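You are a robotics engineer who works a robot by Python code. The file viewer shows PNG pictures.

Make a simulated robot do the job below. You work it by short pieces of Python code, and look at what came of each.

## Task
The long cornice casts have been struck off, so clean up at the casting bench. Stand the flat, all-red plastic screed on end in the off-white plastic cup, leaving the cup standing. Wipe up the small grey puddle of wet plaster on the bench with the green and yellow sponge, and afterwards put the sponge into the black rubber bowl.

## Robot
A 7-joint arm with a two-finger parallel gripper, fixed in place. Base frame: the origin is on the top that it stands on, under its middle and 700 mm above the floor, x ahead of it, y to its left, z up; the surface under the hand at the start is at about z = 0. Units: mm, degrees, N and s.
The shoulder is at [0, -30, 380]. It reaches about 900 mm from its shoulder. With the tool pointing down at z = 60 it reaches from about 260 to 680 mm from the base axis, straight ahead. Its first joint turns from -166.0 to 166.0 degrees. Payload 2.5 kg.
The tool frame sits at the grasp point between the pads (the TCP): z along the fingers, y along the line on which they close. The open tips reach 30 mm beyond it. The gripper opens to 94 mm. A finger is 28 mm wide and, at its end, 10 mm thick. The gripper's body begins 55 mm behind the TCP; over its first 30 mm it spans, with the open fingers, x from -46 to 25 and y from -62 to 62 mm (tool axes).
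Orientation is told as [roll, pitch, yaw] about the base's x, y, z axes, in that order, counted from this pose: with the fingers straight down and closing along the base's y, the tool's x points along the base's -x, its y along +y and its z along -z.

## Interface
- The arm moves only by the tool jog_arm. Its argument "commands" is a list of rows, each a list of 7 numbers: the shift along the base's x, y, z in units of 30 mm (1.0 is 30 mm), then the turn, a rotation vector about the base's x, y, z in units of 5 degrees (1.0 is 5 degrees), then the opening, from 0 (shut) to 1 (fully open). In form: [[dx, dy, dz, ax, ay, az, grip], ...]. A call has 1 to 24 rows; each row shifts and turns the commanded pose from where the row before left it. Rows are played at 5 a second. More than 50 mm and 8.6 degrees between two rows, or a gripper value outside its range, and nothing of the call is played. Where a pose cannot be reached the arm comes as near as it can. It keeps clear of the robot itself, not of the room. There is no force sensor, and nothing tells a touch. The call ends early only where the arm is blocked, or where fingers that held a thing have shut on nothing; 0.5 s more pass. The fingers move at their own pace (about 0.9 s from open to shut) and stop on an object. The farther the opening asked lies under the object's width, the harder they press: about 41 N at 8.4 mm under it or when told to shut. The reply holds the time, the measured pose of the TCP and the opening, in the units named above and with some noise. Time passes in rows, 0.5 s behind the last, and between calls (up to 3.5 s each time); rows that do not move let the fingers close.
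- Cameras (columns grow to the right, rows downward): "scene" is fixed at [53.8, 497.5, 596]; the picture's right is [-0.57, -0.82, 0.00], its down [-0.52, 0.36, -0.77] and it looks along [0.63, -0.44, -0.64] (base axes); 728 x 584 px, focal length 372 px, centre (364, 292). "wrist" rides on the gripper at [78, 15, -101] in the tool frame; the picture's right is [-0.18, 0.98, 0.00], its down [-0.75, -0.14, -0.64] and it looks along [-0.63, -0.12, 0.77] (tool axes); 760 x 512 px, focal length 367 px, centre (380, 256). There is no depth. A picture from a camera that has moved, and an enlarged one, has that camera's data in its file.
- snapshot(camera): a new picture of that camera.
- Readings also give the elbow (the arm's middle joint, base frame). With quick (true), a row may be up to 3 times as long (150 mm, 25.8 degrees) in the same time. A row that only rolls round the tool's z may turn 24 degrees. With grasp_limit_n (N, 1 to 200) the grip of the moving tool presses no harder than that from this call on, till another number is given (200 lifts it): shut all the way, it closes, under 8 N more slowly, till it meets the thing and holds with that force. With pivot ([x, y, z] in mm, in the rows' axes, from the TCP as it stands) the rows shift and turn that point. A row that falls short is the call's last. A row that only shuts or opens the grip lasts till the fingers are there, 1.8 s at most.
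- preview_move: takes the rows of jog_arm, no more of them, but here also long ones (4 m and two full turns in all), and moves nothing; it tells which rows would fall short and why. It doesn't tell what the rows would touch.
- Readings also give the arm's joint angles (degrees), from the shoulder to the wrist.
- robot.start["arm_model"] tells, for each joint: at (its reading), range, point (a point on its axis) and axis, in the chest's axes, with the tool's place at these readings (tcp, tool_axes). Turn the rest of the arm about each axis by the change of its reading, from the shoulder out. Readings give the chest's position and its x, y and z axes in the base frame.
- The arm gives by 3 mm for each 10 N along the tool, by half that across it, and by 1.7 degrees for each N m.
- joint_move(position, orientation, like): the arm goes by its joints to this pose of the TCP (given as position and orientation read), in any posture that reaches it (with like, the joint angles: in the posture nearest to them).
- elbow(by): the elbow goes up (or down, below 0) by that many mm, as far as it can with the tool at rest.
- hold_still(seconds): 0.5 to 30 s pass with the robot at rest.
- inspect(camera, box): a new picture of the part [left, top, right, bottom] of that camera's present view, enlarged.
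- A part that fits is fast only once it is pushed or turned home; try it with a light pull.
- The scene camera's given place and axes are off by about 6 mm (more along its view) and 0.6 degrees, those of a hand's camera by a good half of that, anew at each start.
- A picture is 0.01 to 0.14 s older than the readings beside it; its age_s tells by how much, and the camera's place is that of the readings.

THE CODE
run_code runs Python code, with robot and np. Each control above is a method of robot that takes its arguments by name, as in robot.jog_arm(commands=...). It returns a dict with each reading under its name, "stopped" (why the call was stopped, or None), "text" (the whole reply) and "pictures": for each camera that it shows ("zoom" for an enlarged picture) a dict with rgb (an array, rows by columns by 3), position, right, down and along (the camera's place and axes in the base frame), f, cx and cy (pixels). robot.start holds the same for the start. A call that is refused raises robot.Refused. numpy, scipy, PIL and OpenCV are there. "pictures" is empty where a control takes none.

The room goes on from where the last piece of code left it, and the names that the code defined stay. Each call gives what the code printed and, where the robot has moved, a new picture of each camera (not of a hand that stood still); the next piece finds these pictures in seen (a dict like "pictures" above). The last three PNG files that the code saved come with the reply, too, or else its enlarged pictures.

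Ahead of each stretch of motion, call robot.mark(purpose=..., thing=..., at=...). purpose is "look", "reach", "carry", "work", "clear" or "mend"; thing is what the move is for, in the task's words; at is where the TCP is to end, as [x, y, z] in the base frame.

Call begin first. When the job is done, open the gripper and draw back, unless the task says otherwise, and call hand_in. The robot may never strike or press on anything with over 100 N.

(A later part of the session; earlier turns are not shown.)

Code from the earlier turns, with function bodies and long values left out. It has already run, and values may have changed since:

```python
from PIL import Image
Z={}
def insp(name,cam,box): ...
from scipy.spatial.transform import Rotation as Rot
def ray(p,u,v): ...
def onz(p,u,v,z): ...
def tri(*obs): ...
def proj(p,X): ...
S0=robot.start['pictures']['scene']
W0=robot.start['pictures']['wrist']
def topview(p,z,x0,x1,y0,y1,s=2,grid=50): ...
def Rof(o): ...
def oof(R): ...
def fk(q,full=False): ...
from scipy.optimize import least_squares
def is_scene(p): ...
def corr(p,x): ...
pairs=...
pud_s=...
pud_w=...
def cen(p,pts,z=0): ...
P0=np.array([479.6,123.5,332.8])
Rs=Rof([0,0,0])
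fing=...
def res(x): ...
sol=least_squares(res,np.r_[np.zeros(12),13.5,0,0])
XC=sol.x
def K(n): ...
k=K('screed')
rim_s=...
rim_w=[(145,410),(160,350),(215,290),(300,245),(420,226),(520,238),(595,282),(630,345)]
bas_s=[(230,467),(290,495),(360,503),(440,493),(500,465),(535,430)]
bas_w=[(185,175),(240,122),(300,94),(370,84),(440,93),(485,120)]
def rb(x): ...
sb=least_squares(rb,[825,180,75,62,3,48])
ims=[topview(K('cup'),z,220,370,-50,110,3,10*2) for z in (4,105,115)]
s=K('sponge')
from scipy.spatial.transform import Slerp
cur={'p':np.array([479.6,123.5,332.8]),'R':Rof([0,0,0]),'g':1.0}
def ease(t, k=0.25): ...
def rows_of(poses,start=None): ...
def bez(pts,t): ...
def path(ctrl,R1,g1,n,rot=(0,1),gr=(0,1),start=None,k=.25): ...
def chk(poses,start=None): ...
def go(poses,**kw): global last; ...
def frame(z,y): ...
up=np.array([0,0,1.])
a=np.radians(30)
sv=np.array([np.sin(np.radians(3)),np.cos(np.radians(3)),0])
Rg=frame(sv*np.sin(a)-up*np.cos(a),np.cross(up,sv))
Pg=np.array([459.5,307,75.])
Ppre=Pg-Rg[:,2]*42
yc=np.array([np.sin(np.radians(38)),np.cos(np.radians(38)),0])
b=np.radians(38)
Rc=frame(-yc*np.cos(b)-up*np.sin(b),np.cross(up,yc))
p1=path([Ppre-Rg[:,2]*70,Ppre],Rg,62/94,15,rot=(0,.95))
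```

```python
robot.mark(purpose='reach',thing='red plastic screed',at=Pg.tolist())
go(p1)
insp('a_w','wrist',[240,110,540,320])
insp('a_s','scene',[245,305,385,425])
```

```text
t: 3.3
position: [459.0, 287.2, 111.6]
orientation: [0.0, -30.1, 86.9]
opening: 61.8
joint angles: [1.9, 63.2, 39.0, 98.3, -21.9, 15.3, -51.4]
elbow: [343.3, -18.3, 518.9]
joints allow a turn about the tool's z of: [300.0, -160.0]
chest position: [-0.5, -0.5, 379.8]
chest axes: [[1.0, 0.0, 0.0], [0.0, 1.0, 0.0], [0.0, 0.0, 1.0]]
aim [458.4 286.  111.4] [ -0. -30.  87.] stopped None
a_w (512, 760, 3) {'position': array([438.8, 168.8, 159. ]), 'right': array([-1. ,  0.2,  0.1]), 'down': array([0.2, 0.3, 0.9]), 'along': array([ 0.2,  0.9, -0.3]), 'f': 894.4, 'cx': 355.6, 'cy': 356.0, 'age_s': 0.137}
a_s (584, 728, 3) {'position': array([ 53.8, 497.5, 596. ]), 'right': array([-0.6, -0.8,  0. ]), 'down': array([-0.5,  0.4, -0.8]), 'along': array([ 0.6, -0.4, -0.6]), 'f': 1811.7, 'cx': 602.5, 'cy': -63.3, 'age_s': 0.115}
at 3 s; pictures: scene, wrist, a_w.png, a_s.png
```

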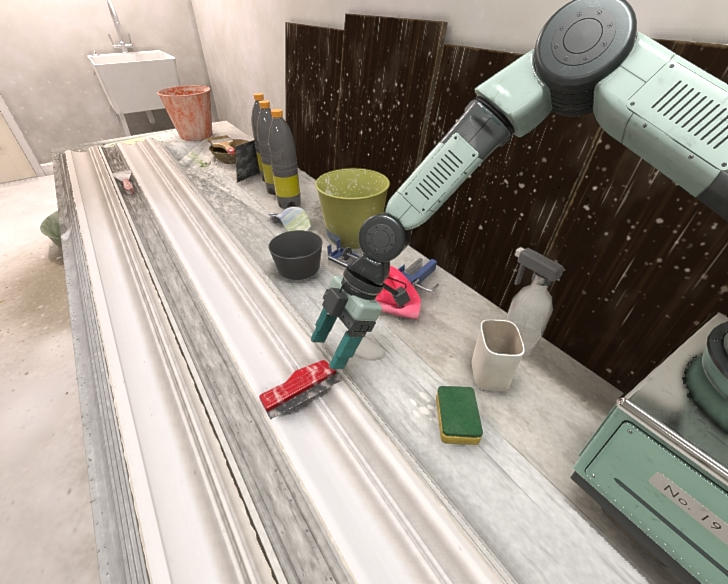

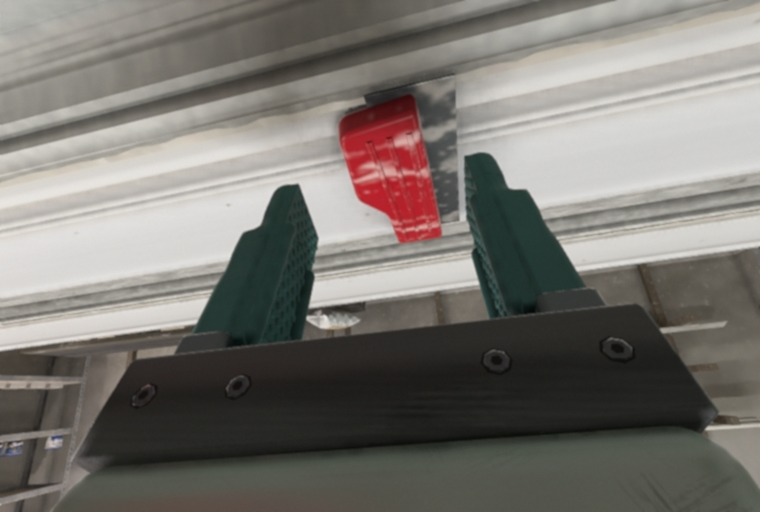

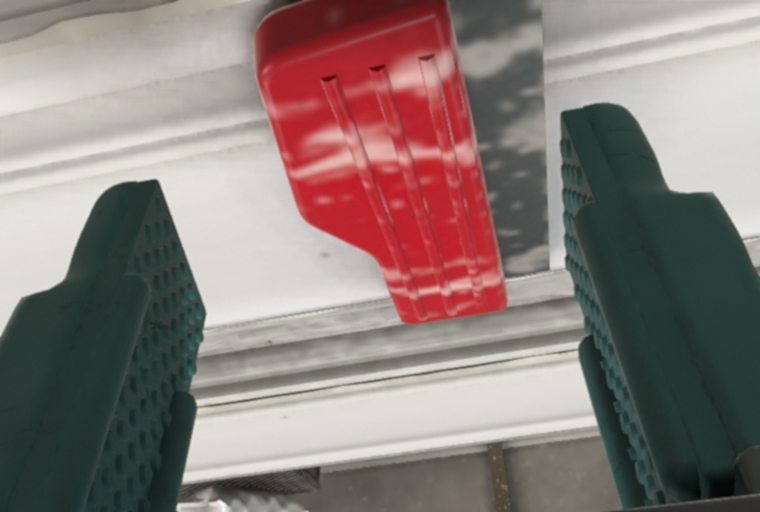

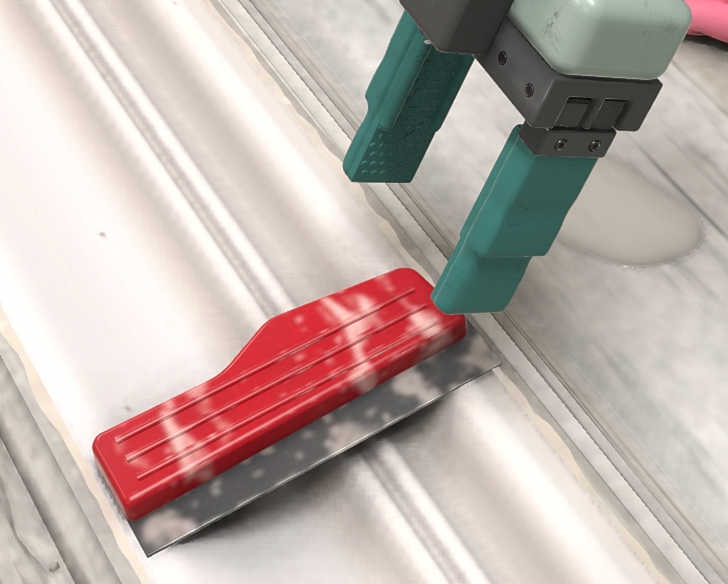

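```python
insp('a_w2','wrist',[270,62,540,250])
```

```text
a_w2 (512, 760, 3) {'position': array([438.8, 168.8, 159. ]), 'right': array([-1. ,  0.2,  0.1]), 'down': array([0.2, 0.3, 0.9]), 'along': array([ 0.2,  0.9, -0.3]), 'f': 999.1, 'cx': 311.9, 'cy': 528.3, 'age_s': 0.137}
at 3 s; pictures: a_w2.png
```

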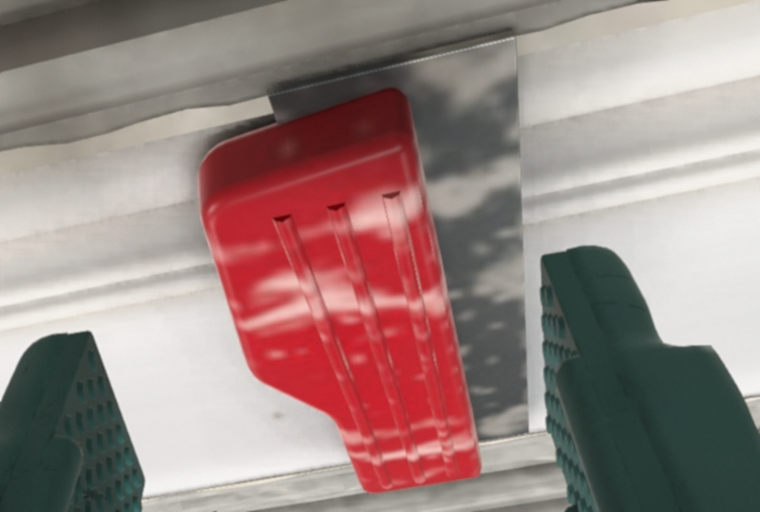

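```python
new=[([('screed',644,257),('a_w2',515,37)],None),([('screed',173,515),('a_w2',529,432)],None),([('screed',578,169),('a_w2',270,96)],None),
([('screed',528,158),('a_w2',283,218)],None),([('screed',543,179),('a_w2',336,207)],None),([('screed',335,199),('a_w2',255,376)],None),([('screed',131,359),('a_w2',388,487)],None)]
for obs,z in new: print(obs[0],tri(*[(K(n),u,v) for n,u,v in obs]))
Pn=np.array(last['position']);Rn=Rof(last['orientation'])
nf=[('a_w',157,180,1,-1,Pn,Rn,61.8),('a_w',206,316,-1,-1,Pn,Rn,61.8),('a_w',561,112,1,1,Pn,Rn,61.8),('a_s',411,183,1,-1,Pn,Rn,61.8),('a_s',352,181,-1,-1,Pn,Rn,61.8)]
print(tri((K('a_w'),157,180),(K('a_s'),411,183)),Pn+Rn@[14,-31.5,30])
pairs+=new;fing+=nf
sol=least_squares(res,XC);XC=sol.x
print(np.round(XC,2).tolist(),sol.cost)
for obs,z in new: print(obs[0],tri(*[(K(n),u,v) for n,u,v in obs]))
print(tri((K('a_w'),157,180),(K('a_s'),411,183)),Pn+Rn@[14,-31.5,30])
print(cen(K('sp'),pud_s),cen(K('wp'),pud_w))
k=K('screed')
print('screed top',[onz(k,u,v,51.5) for u,v in [(100,357),(148,450),(600,195),(520,125),(335,198),(272,270)]])
```

```text
('screed', 644, 257) (array([424.5, 289.8,  38.7]), [1.3, 1.3])
('screed', 173, 515) (array([424. , 431.2,  39.7]), [1.1, 1.1])
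('screed', 578, 169) (array([462.2, 289.3,  38.9]), [0.8, 0.8])
('screed', 528, 158) (array([464.6, 303.6,  51. ]), [0.9, 0.9])
('screed', 543, 179) (array([455.7, 303.8,  50.9]), [0.9, 0.9])
('screed', 335, 199) (array([483.6, 355. ,  49.7]), [1.0, 1.0])
('screed', 131, 359) (array([464.4, 423.4,  52.3]), [1.0, 1.0])
(array([491.8, 287.6,  75.9]), [0.5, 0.5]) [490.6 288.4  78.6]
[2.44, 2.35, 6.93, 0.24, -0.46, -0.12, -0.59, -0.65, 2.35, 0.19, -0.11, -0.51, 13.9, 0.47, -0.96] 39.18056017648494
('screed', 644, 257) (array([424.7, 289.6,  40.6]), [0.2, 0.2])
('screed', 173, 515) (array([424.1, 430.3,  40.7]), [0.0, 0.0])
('screed', 578, 169) (array([461.9, 289.2,  41.1]), [0.2, 0.2])
('screed', 528, 158) (array([464.3, 303.3,  53. ]), [0.0, 0.0])
('screed', 543, 179) (array([455.5, 303.5,  52.8]), [0.0, 0.0])
('screed', 335, 199) (array([483.1, 354.5,  51.5]), [0.2, 0.2])
('screed', 131, 359) (array([464.1, 422.6,  53.5]), [0.1, 0.1])
(array([491. , 287.5,  78. ]), [0.1, 0.1]) [490.6 288.4  78.6]
[493.  191.2] [493.9 190.9]
screed top [array([470.9, 428.8,  51.5]), array([437.6, 429.4,  51.5]), array([442.6, 292.7,  51.5]), array([477.3, 298.7,  51.5]), array([483.6, 354.4,  51.5]), array([471. , 379.5,  51.5])]
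at 3 s; pictures: none, as the robot has not moved
```

```python
Pg=np.array([459.5,306.5,75.])
robot.mark(purpose='reach',thing='red plastic screed',at=Pg.tolist())
p2=path([Pg],Rg,58/94,5)+[(Pg,Rg,58/94),(Pg,Rg,0)]
go(p2)
insp('b_w','wrist',[260,110,540,320])
insp('b_s','scene',[245,315,375,425])
```

```text
t: 5.5
position: [460.3, 306.4, 76.2]
orientation: [0.1, -30.1, 86.8]
opening: 0.0
joint angles: [-2.1, 68.1, 36.7, 93.7, -22.4, 13.7, -50.9]
elbow: [350.1, 8.0, 491.4]
joints allow a turn about the tool's z of: [300.0, -160.0]
chest position: [-0.5, -0.5, 379.8]
chest axes: [[1.0, 0.0, 0.0], [0.0, 1.0, 0.0], [0.0, 0.0, 1.0]]
aim [459.5 306.5  75. ] [  0. -30.  87.] stopped None
b_w (512, 760, 3) {'position': array([439.9, 189. , 123.3]), 'right': array([-1. ,  0.2,  0.1]), 'down': array([0.2, 0.3, 0.9]), 'along': array([ 0.2,  0.9, -0.3]), 'f': 894.4, 'cx': 331.2, 'cy': 356.0, 'age_s': 0.113}
b_s (584, 728, 3) {'position': array([ 53.8, 497.5, 596. ]), 'right': array([-0.6, -0.8,  0. ]), 'down': array([-0.5,  0.4, -0.8]), 'along': array([ 0.6, -0.4, -0.6]), 'f': 1976.4, 'cx': 650.7, 'cy': -122.1, 'age_s': 0.125}
at 6 s; pictures: scene, wrist, b_w.png, b_s.png
```

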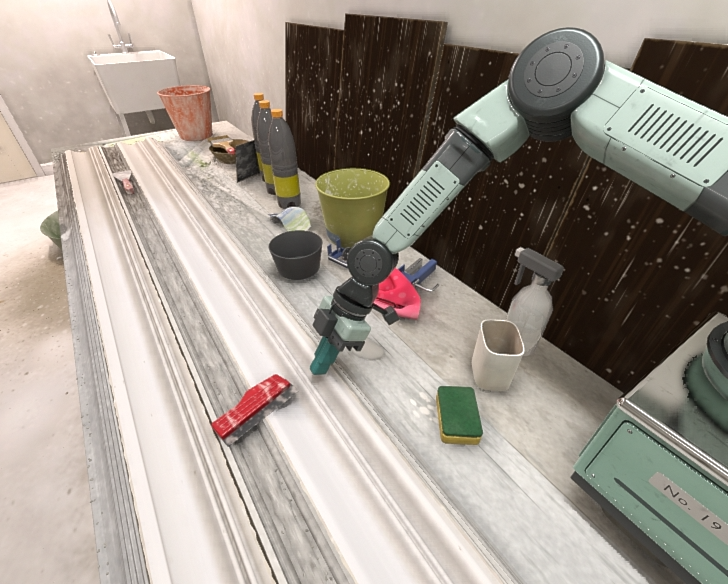

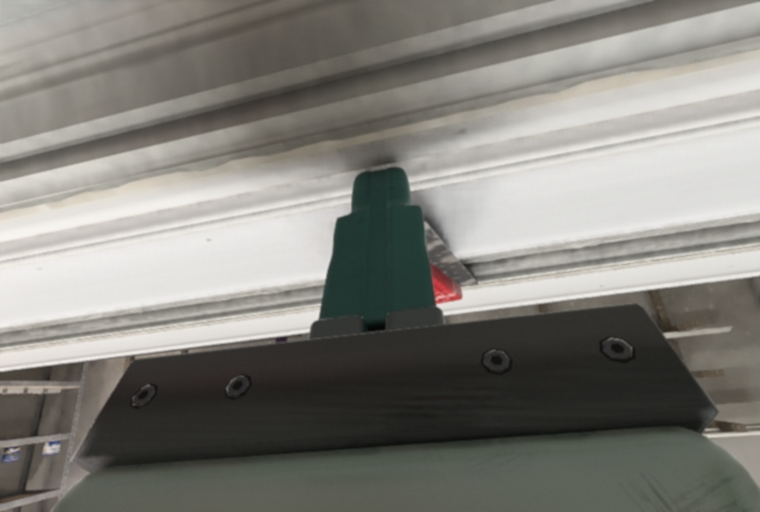

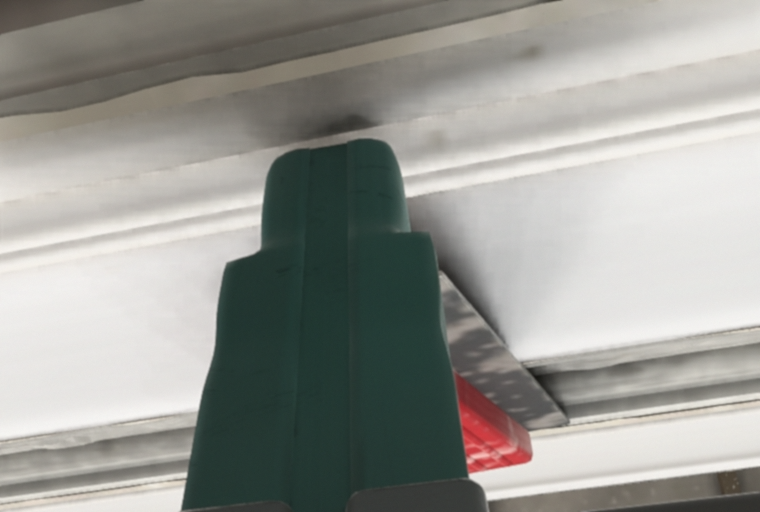

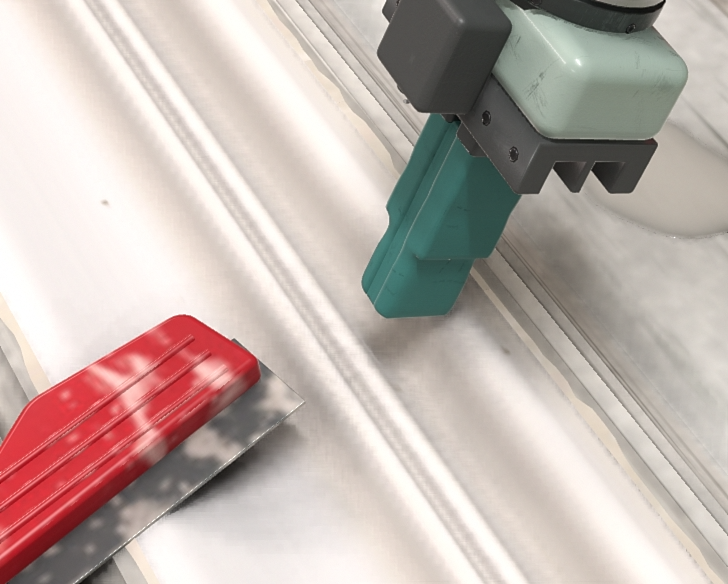

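```python
insp('c_s','scene',[195,360,315,456])
insp('c_s2','scene',[140,330,360,506])
insp('c_w','wrist',[390,205,520,320])
```

```text
c_s (584, 728, 3) {'position': array([ 53.8, 497.5, 596. ]), 'right': array([-0.6, -0.8,  0. ]), 'down': array([-0.5,  0.4, -0.8]), 'along': array([ 0.6, -0.4, -0.6]), 'f': 2258.4, 'cx': 1025.3, 'cy': -411.7, 'age_s': 0.125}
c_s2 (584, 728, 3) {'position': array([ 53.8, 497.5, 596. ]), 'right': array([-0.6, -0.8,  0. ]), 'down': array([-0.5,  0.4, -0.8]), 'along': array([ 0.6, -0.4, -0.6]), 'f': 1231.8, 'cx': 741.2, 'cy': -124.9, 'age_s': 0.125}
c_w (512, 760, 3) {'position': array([439.9, 189. , 123.3]), 'right': array([-1. ,  0.2,  0.1]), 'down': array([0.2, 0.3, 0.9]), 'along': array([ 0.2,  0.9, -0.3]), 'f': 1633.3, 'cx': 46.1, 'cy': 227.1, 'age_s': 0.113}
at 6 s; pictures: c_s.png, c_s2.png, c_w.png
```

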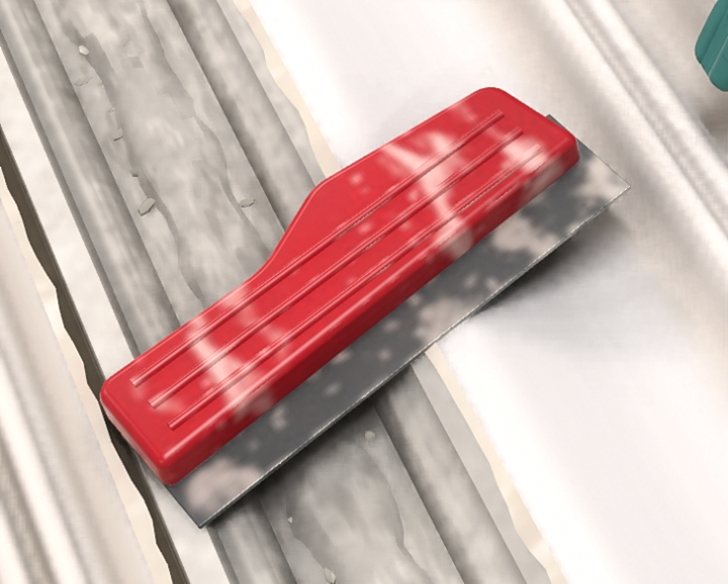

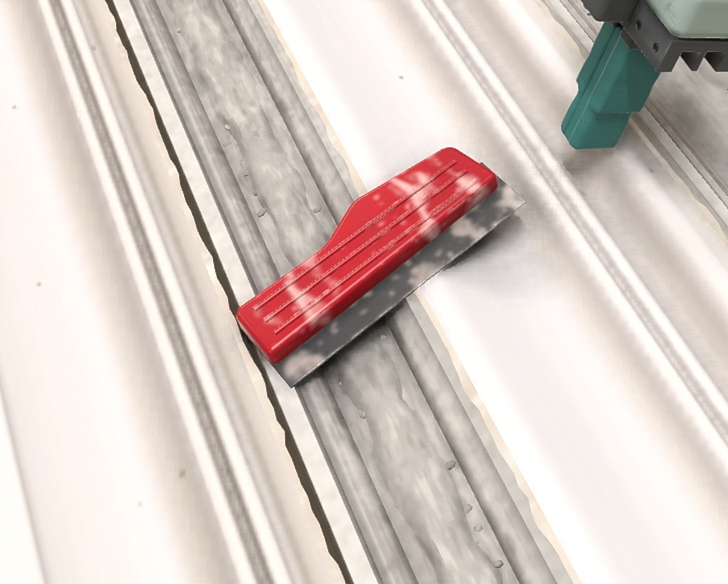

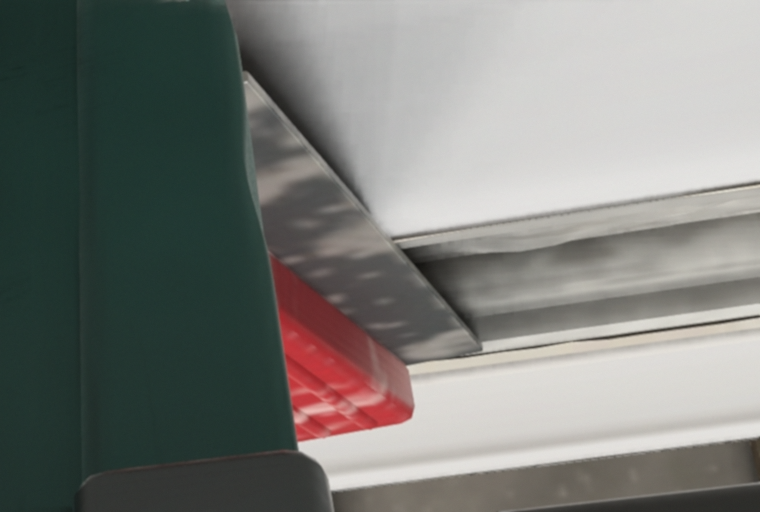

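```python
k=K('screed')
# model points (in its first pose)
M={'b_near':np.array([424.7,289.6,40.6]),'b_far':np.array([424.1,430.3,40.7]),'b_in':np.array([461.9,289.2,41.]),
 'r1n':np.array([464.3,303.3,53]),'r2n':np.array([455.5,303.5,53]),'r1f':np.array([464.1,422.8,53.]),
 'r2f':onz(k,144,385,53),'r3f':onz(k,159,410,53),'E':np.array([483.1,354.5,51.5])}
ob=[('c_s','b_near',631,187),('c_s','b_far',201,528),('c_s','b_in',552,115),('c_s','r1n',502,113),('c_s','r2n',521,131),('c_s','r1f',134,382),('c_s','r2f',152,404),('c_s','r3f',170,427),('c_s','E',317,185),('c_w','b_near',245,72),('c_w','b_far',483,349)]
def fitpose(ob,x0):
    c=np.array([455,360,45.])
    f=lambda x:np.concatenate([(proj(K(n),Rot.from_rotvec(x[3:],degrees=True).apply(M[m]-c)+x[:3])-[u,v])/Z[n]['f']*2000 for n,m,u,v in ob])
    s=least_squares(f,x0);x=s.x;print('pose',x,'res',s.fun)
    return lambda X:Rot.from_rotvec(x[3:],degrees=True).apply(np.array(X,float)-c)+x[:3],x
T1,x1=fitpose(ob,[450,440,45,0,0,5])
for m in M: print(m,M[m],T1(M[m]))
print(tri((K('c_s'),631,187),(K('c_w'),245,72)),tri((K('c_s'),201,528),(K('c_w'),483,349)))
Z['W2']=seen['wrist'];Z['S2']=seen['scene']
Image.fromarray(np.hstack([topview(K('c_s2'),40,360,540,330,560,3,20),topview(K('screed'),41,360,540,250,480,3,20)])).save('t.png')
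print('finger corner',tri((K('b_w'),329,145),(K('b_s'),447,315)),np.array(last['position'])+Rof(last['orientation'])@[14,0,30])
```

```text
pose [461.7 441.7  46.1   1.   -2.9  12.8] res [ 0.8  3.6  0.4  1.4  0.4 -0.6  2.4  0.3  1.7  0.5 -0.4  1.3 -0.1  1.5
  1.8  1.2  0.4 -0.6 -1.5  1.2 -1.6  2. ]
b_near [424.7 289.6  40.6] [448.  366.5  39.3]
b_far [424.1 430.3  40.7] [416.2 503.6  40.9]
b_in [461.9 289.2  41. ] [484.3 374.3  41.6]
r1n [464.3 303.3  53. ] [482.9 388.3  53.9]
r2n [455.5 303.5  53. ] [474.3 386.6  53.5]
r1f [464.1 422.8  53. ] [456.3 504.8  55.2]
r2f [455.2 422.8  53. ] [447.6 502.9  54.7]
r3f [446.  422.6  53. ] [438.6 500.6  54.3]
E [483.1 354.5  51.5] [489.9 442.4  54. ]
(array([448.3, 366.1,  39.8]), [0.6, 0.6]) (array([416.2, 503.4,  40.9]), [0.4, 0.4])
finger corner (array([457.6, 309.6,  39.2]), [2.9, 2.9]) [460.4 309.3  43.2]
at 6 s; pictures: t.png
```

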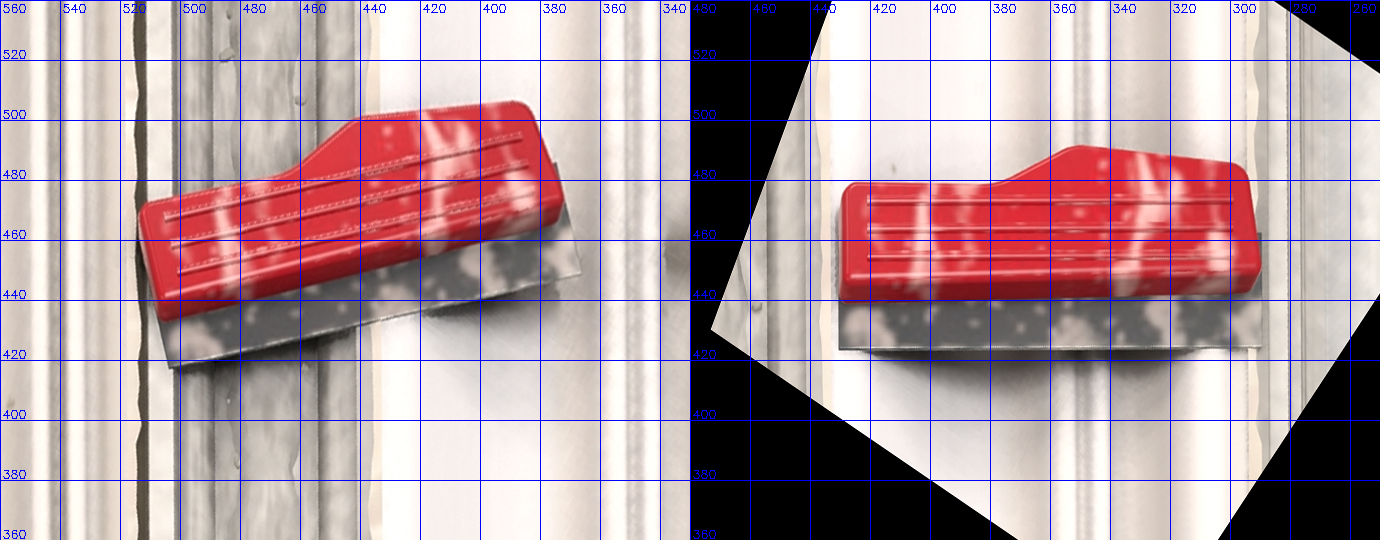

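```python
insp('prof','scene',[50,115,170,190])
insp('prof2','scene',[108,125,168,165])
insp('near','scene',[230,400,460,584])
```

```text
prof (584, 728, 3) {'position': array([ 53.8, 497.5, 596. ]), 'right': array([-0.6, -0.8,  0. ]), 'down': array([-0.5,  0.4, -0.8]), 'along': array([ 0.6, -0.4, -0.6]), 'f': 2258.4, 'cx': 1904.9, 'cy': 1138.3, 'age_s': 0.125}
prof2 (584, 728, 3) {'position': array([ 53.8, 497.5, 596. ]), 'right': array([-0.6, -0.8,  0. ]), 'down': array([-0.5,  0.4, -0.8]), 'along': array([ 0.6, -0.4, -0.6]), 'f': 4516.8, 'cx': 3106.1, 'cy': 2075.6, 'age_s': 0.125}
near (584, 728, 3) {'position': array([ 53.8, 497.5, 596. ]), 'right': array([-0.6, -0.8,  0. ]), 'down': array([-0.5,  0.4, -0.8]), 'along': array([ 0.6, -0.4, -0.6]), 'f': 1178.3, 'cx': 424.1, 'cy': -340.2, 'age_s': 0.125}
at 6 s; pictures: prof.png, prof2.png, near.png
```

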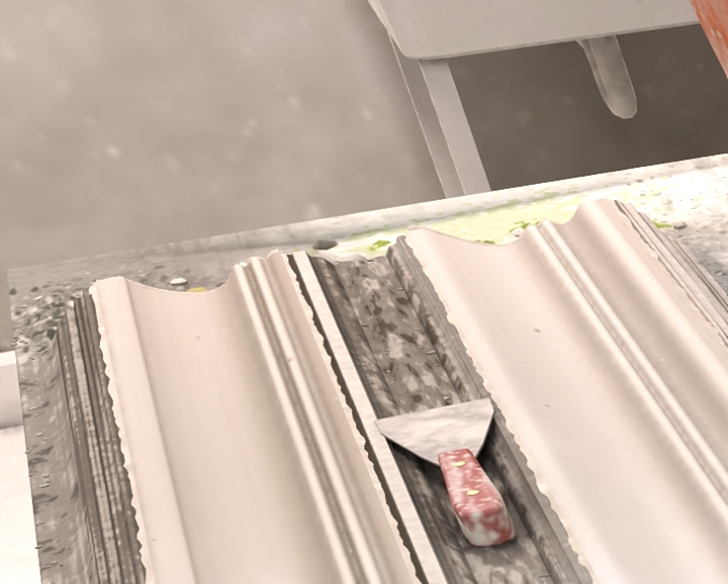

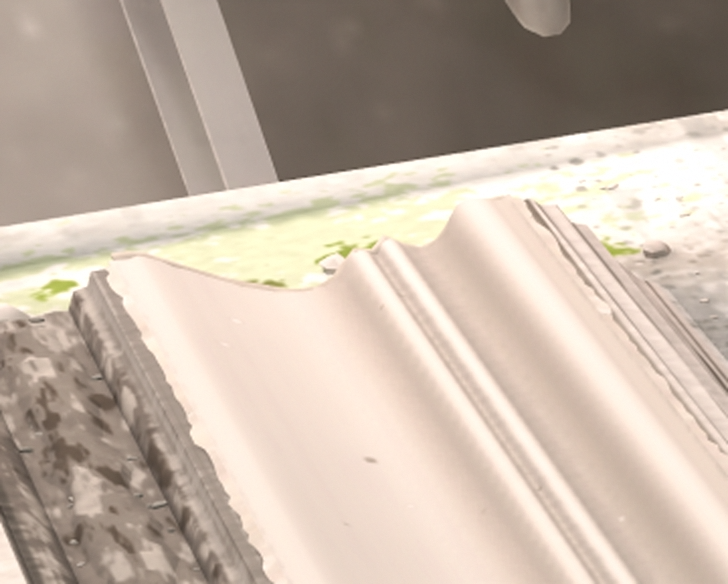

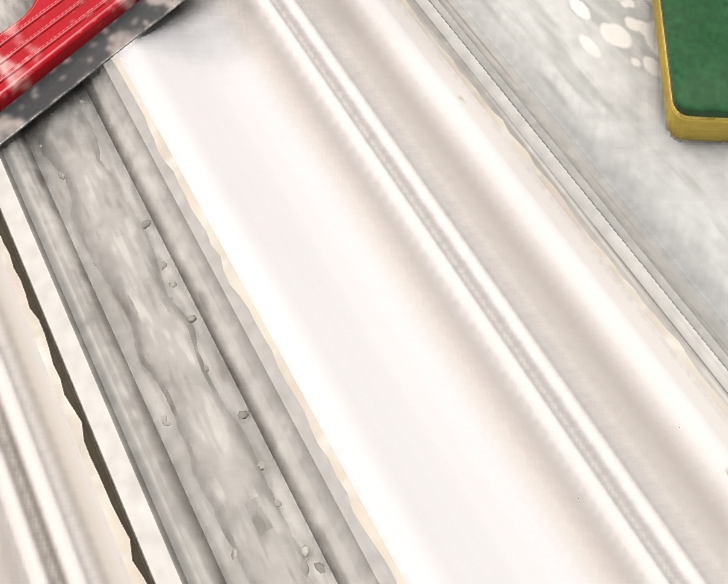

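```python
k=K('prof2')
a_=onz(k,125,254,40);b_=onz(k,500,197,40);print(a_,b_)
xe=(a_[0]+b_[0])/2
def onx(p,u,v,x):
    o,d=ray(p,u,v);return o+d*(x-o[0])/d[0]
for u,v in [(30,318),(70,310),(75,293),(92,272),(112,257),(140,254),(180,265),(220,278),(260,287),(300,290),(325,283),(340,266),(355,250),(372,250),(386,238),(405,244),(422,247),(440,234),(455,207),(470,200),(510,197),(530,199),(558,207),(588,226),(610,256),(655,282)]:
    print((u,v),onx(k,u,v,xe)[1:])
k=K('prof')
for u,v in [(275,251),(288,256),(298,252),(315,256),(335,262)]: print(onx(k,u,v,xe)[1:])
print('speck',tri((K('b_s'),105,202),(K('W2'),208,239)))
```

```text
[2154.7  437.1   40. ] [2147.6  306.    40. ]
(30, 318) [475.8  24.3]
(70, 310) [462.1  24.7]
(75, 293) [458.3  30.3]
(92, 272) [450.1  36.6]
(112, 257) [441.7  40.6]
(140, 254) [432.4  40.1]
(180, 265) [421.   33.9]
(220, 278) [409.7  27. ]
(260, 287) [397.7  21.5]
(300, 290) [384.9  18. ]
(325, 283) [375.7  18.9]
(340, 266) [368.5  24.1]
(355, 250) [361.5  28.9]
(372, 250) [355.8  27.8]
(386, 238) [349.5  31.3]
(405, 244) [343.9  28. ]
(422, 247) [338.5  25.9]
(440, 234) [330.8  29.4]
(455, 207) [322.3  38.2]
(470, 200) [316.3  39.8]
(510, 197) [302.2  38.5]
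(530, 199) [295.5  36.6]
(558, 207) [286.8  32. ]
(588, 226) [278.6  23.3]
(610, 256) [274.5  11. ]
(655, 282) [261.6  -1.5]
[530.2  40.7]
[523.6  35.8]
[516.4  37.4]
[507.1  32.7]
[496.4  26.3]
speck (array([588.9, 383.4,  18.2]), [0.4, 0.4])
at 6 s; pictures: none, as the robot has not moved
```

```python
sv=np.array([np.sin(np.radians(-9.7)),np.cos(np.radians(-9.7)),0])
Rg=frame(sv*np.sin(a)-up*np.cos(a),np.cross(up,sv))
C=T1([451.2,305,41]);C[2]=29.5
Pg=C-Rg@[14,0,30]-[.5,0,0];print(C,Pg,oof(Rg))
Ppre=Pg-Rg[:,2]*7
p3=path([cur['p']+[8,5,28],Ppre-Rg[:,2]*45,Ppre],Rg,80/94,11,rot=(0,.7),gr=(0,.2));chk(p3)
print(np.array([np.r_[q+Q@[14,0,30],q+Q@[-14,0,30],g*94] for q,Q,g in p3]))
r=robot.preview_move(commands=rows_of(p3));print(r['text'])
if 'every row' in r['text']:
    robot.mark(purpose='mend',thing='red plastic screed',at=Pg.tolist())
    go(p3)
    insp('d_w','wrist',[230,100,560,320])
    insp('d_s','scene',[205,335,345,447])
```

```text
[470.3 387.3  29.5] [470.3 384.5  62.5] [  0.  -30.   99.7]
11 rows; max mm 12.9 max deg 2.1
[[460.1 309.8  43.8 461.1 334.   57.8  36.4]
 [461.6 311.6  48.9 461.8 335.9  62.9  72.7]
 [464.  316.7  55.7 463.3 341.   69.7  80. ]
 [466.4 324.8  61.  464.8 349.   75.   80. ]
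 [468.4 334.8  63.6 466.  358.9  77.6  80. ]
 [470.  345.8  63.4 466.7 369.8  77.4  80. ]
 [471.1 357.2  60.2 467.1 381.2  74.2  80. ]
 [471.5 368.4  53.7 467.4 392.3  67.7  80. ]
 [471.2 377.5  44.9 467.1 401.4  58.9  80. ]
 [470.7 382.4  38.1 466.6 406.3  52.1  80. ]
 [470.4 383.9  35.6 466.3 407.8  49.6  80. ]]
every row is in reach
t: 8.0
position: [472.2, 380.5, 66.7]
orientation: [0.3, -29.9, 99.6]
opening: 79.8
joint angles: [-8.8, 77.2, 43.0, 74.6, -24.9, 29.8, -59.8]
elbow: [355.0, 48.8, 433.7]
joints allow a turn about the tool's z of: [290.0, -130.0]
chest position: [-0.5, -0.5, 379.8]
chest axes: [[1.0, 0.0, 0.0], [0.0, 1.0, 0.0], [0.0, 0.0, 1.0]]
aim [470.9 381.1  68.5] [  0.  -30.   99.7] stopped None
d_w (512, 760, 3) {'position': array([478.2, 260.6, 116.7]), 'right': array([-1. , -0. ,  0.1]), 'down': array([0.1, 0.4, 0.9]), 'along': array([-0. ,  0.9, -0.3]), 'f': 844.9, 'cx': 345.5, 'cy': 361.9, 'age_s': 0.113}
d_s (584, 728, 3) {'position': array([ 53.8, 497.5, 596. ]), 'right': array([-0.6, -0.8,  0. ]), 'down': array([-0.5,  0.4, -0.8]), 'along': array([ 0.6, -0.4, -0.6]), 'f': 1935.8, 'cx': 826.8, 'cy': -222.8, 'age_s': 0.125}
at 8 s; pictures: scene, wrist, d_w.png, d_s.png
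```

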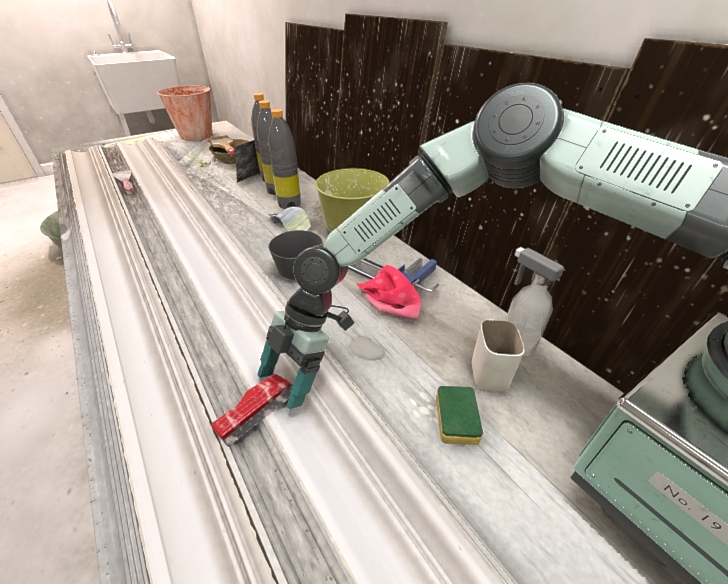

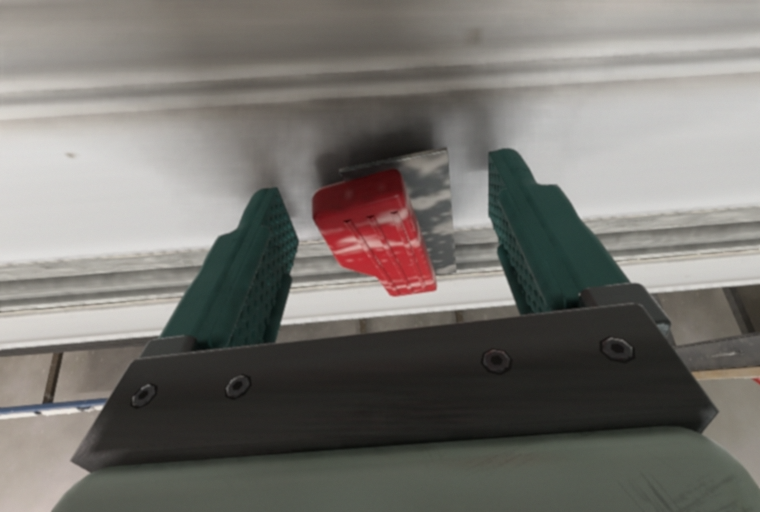

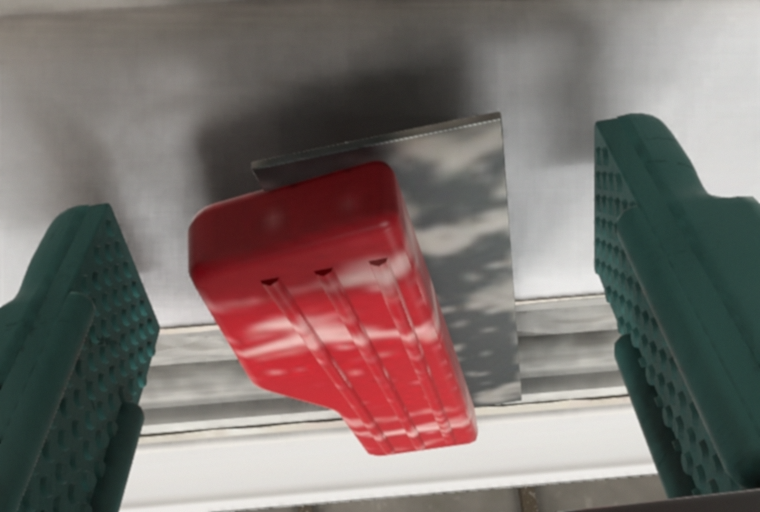

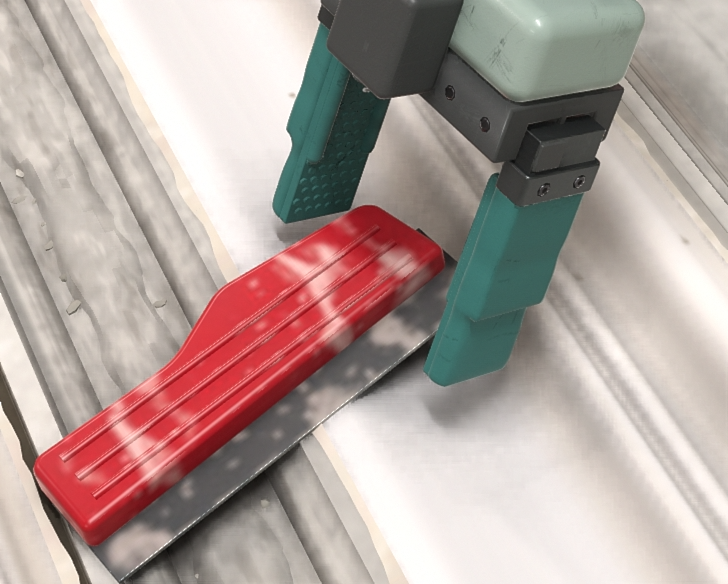

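```python
ob2=[o for o in ob if o[0]=='c_s']+[('d_w','b_near',501,118),('d_w','b_far',521,401),('d_w','b_in',251,168),('d_w','r1n',270,282),('d_w','r2n',324,271),('d_w','E',254,384),('d_w','r1f',385,451)]
T1,x1=fitpose(ob2,x1)
Pn=np.array(last['position']);Rn=Rof(last['orientation'])
for m in M: print(m,T1(M[m]),Rn.T@(T1(M[m])-Pn))
print('D',Rn.T@(T1([477.3,302,46])-Pn))
print('finger far corner',tri((K('d_w'),159,329),(K('d_s'),285,222)),Pn+Rn@[-14,-40,30])
print(fk(last['joint angles'])[0])
```

```text
pose [463.  441.1  44.8   0.2   0.1  12.5] res [ 1.5 -0.2  0.6 -3.1  2.2 -1.   2.9 -0.9  1.8 -1.5  0.9 -0.6  0.5 -1.3
  1.8 -2.4  2.2 -0.  -7.7  4.3 -6.  -2.6  9.1  0.7  0.8 -5.3 -3.4  0.6
  2.5  0.9  6.2  1.2]
b_near [448.6 365.8  40.1] [22.4 25.6 17.9]
b_far [417.6 503.1  40.8] [-99.7  32.9  87.4]
b_in [485.  373.5  40.5] [ 20.9 -11.6  18.2]
r1n [484.3 387.7  52.5] [  2.7 -13.2  14.7]
r2n [475.7 386.   52.5] [ 2.9 -4.4 14.7]
r1f [458.3 504.3  53. ] [-101.    -7.4   73.8]
r2f [449.6 502.4  53. ] [-100.7    1.5   73.7]
r3f [440.6 500.2  53. ] [-100.1   10.8   73.4]
E [491.6 441.8  51.2] [-41.8 -29.6  41.8]
D [  6.7 -26.3  20.5]
finger far corner (array([507.6, 413.5,  48.5]), [0.1, 0.1]) [506.9 414.   47.5]
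[470.9 381.1  67.9]
at 8 s; pictures: none, as the robot has not moved
```

```python
Pg=Pg+[0,0.5,0.7]
robot.mark(purpose='mend',thing='red plastic screed',at=Pg.tolist())
go(path([Pg],Rg,68/94,3)+[(Pg,Rg,0)],grasp_limit_n=7)
insp('e_w','wrist',[230,100,560,320])
insp('e_s','scene',[205,335,345,447])
```

```text
t: 10.2
position: [470.6, 385.8, 64.2]
orientation: [0.1, -29.9, 99.6]
opening: 56.2
joint angles: [-9.5, 77.9, 42.8, 73.6, -24.9, 29.8, -59.8]
elbow: [353.4, 54.4, 429.2]
joints allow a turn about the tool's z of: [290.0, -130.0]
chest position: [-0.5, -0.5, 379.8]
chest axes: [[1.0, 0.0, 0.0], [0.0, 1.0, 0.0], [0.0, 0.0, 1.0]]
aim [470.3 385.   63.2] [  0.  -30.   99.7] stopped None
e_w (512, 760, 3) {'position': array([476.3, 266.6, 111.7]), 'right': array([-1. , -0. ,  0.1]), 'down': array([0.1, 0.4, 0.9]), 'along': array([-0. ,  0.9, -0.4]), 'f': 844.9, 'cx': 345.5, 'cy': 361.9, 'age_s': 0.113}
e_s (584, 728, 3) {'position': array([ 53.8, 497.5, 596. ]), 'right': array([-0.6, -0.8,  0. ]), 'down': array([-0.5,  0.4, -0.8]), 'along': array([ 0.6, -0.4, -0.6]), 'f': 1935.8, 'cx': 826.8, 'cy': -222.8, 'age_s': 0.125}
at 10 s; pictures: scene, wrist, e_w.png, e_s.png
```

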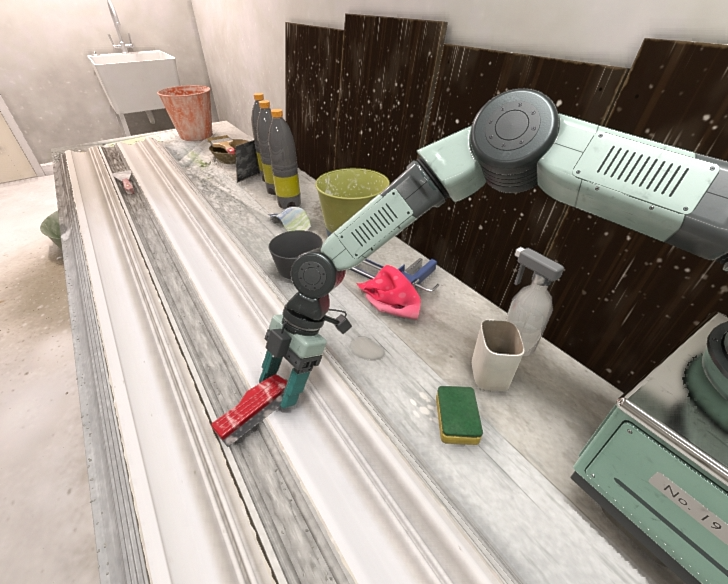

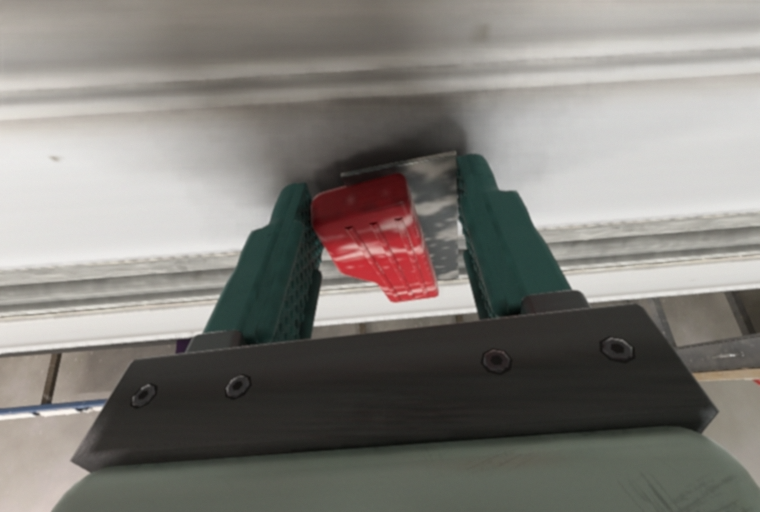

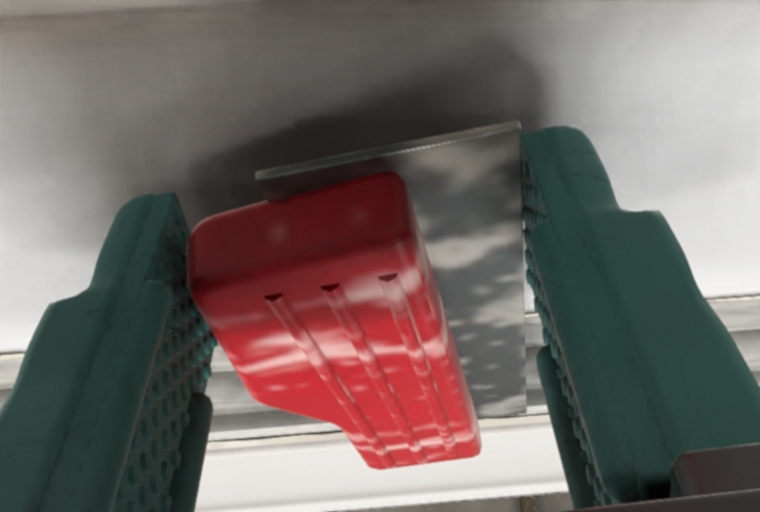

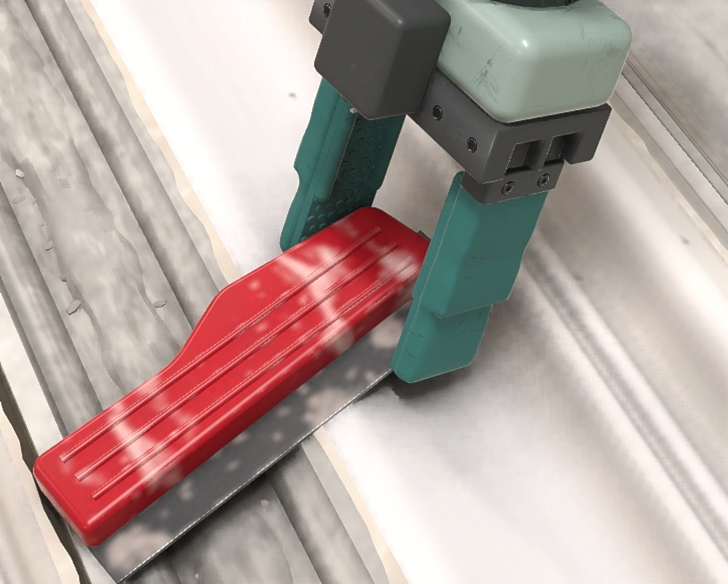

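```python
P1=Pg+[-5,-18,60]
robot.mark(purpose='carry',thing='red plastic screed',at=P1.tolist())
go([(Pg,Rg,0)]*2+path([Pg+[0,-3,30],P1],Rg,0,6),grasp_limit_n=30)
insp('f_w','wrist',[230,100,560,320])
insp('f_s','scene',[195,315,355,443])
```

```text
t: 12.0
position: [467.1, 372.8, 110.8]
orientation: [0.1, -30.0, 99.5]
opening: 22.8
joint angles: [-6.7, 71.2, 43.9, 79.9, -23.8, 30.3, -58.2]
elbow: [351.6, 36.8, 470.2]
joints allow a turn about the tool's z of: [290.0, -140.0]
chest position: [-0.5, -0.5, 379.8]
chest axes: [[1.0, 0.0, 0.0], [0.0, 1.0, 0.0], [0.0, 0.0, 1.0]]
stopped in row 7: the held thing left the tool; the commanded pose is now the measured one
aim [465.3 367.  123.2] [  0.  -30.   99.7] stopped stopped in row 7: the held thing left the tool; the commanded pose is now the measured one
f_w (512, 760, 3) {'position': array([473.4, 252. , 157.9]), 'right': array([-1. , -0. ,  0.1]), 'down': array([0.1, 0.4, 0.9]), 'along': array([-0. ,  0.9, -0.3]), 'f': 844.9, 'cx': 345.5, 'cy': 361.9, 'age_s': 0.139}
f_s (584, 728, 3) {'position': array([ 53.8, 497.5, 596. ]), 'right': array([-0.6, -0.8,  0. ]), 'down': array([-0.5,  0.4, -0.8]), 'along': array([ 0.6, -0.4, -0.6]), 'f': 1693.8, 'cx': 769.0, 'cy': -103.8, 'age_s': 0.118}
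at 13 s; pictures: scene, wrist, f_w.png, f_s.png
```

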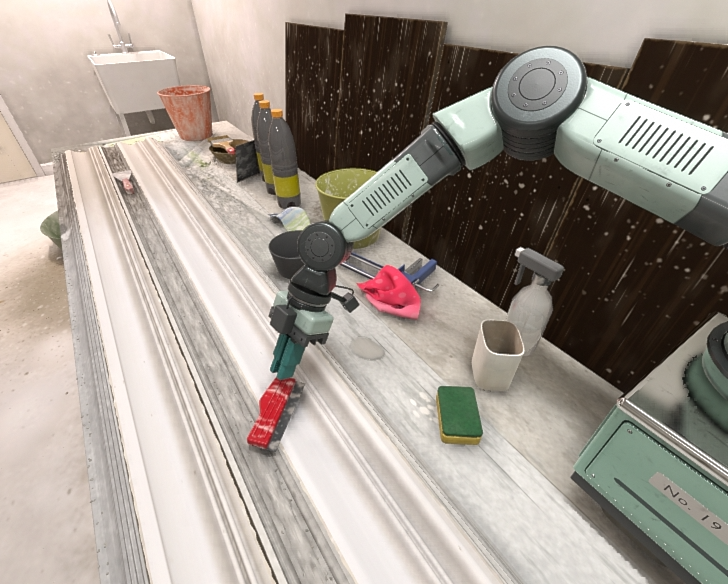

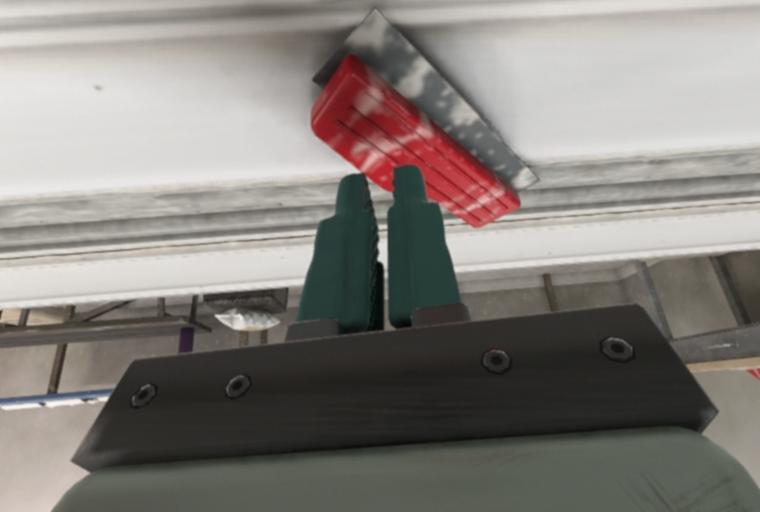

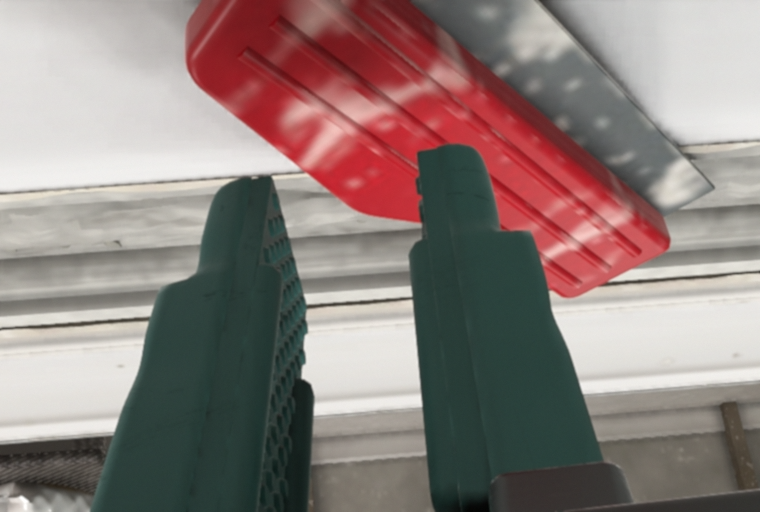

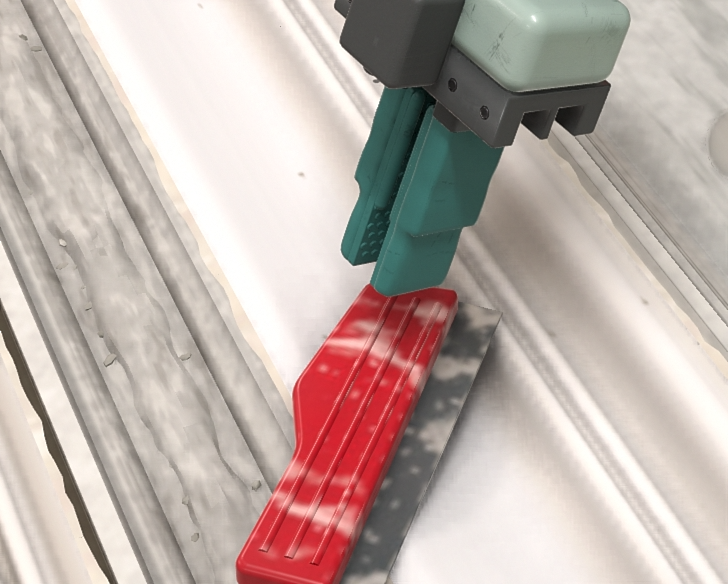

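```python
r=robot.snapshot(camera='wrist');print(r['text'])
Z['W3']=r['pictures']['wrist']
insp('g_w','wrist',[270,0,620,240])
insp('g_s','scene',[220,368,340,464])
for m in M: print(m,proj(K('e_w'),T1(M[m])),proj(K('d_w'),T1(M[m])))
```

```text
taken
g_w (512, 760, 3) {'position': array([473.5, 251.9, 158.2]), 'right': array([-1. , -0. ,  0.1]), 'down': array([0.1, 0.4, 0.9]), 'along': array([-0. ,  0.9, -0.3]), 'f': 782.6, 'cx': 241.3, 'cy': 546.1, 'age_s': 0.139}
g_s (584, 728, 3) {'position': array([ 53.8, 497.5, 596. ]), 'right': array([-0.6, -0.8,  0. ]), 'down': array([-0.5,  0.4, -0.8]), 'along': array([ 0.6, -0.4, -0.6]), 'f': 2258.4, 'cx': 873.6, 'cy': -460.3, 'age_s': 0.118}
b_near [497.9 124.5] [497.8 119.8]
b_far [519.1 411. ] [518.5 399.9]
b_in [240.2 175.4] [254.8 168.3]
r1n [257.4 292.7] [270.3 279.7]
r2n [312.5 283.9] [322.6 271.2]
r1f [384.2 464.3] [387.6 451.5]
r2f [415.  460.2] [417.5 447.5]
r3f [447.3 455.7] [448.9 443. ]
E [245.1 398.1] [255.1 384.4]
at 13 s; pictures: g_w.png, g_s.png
```

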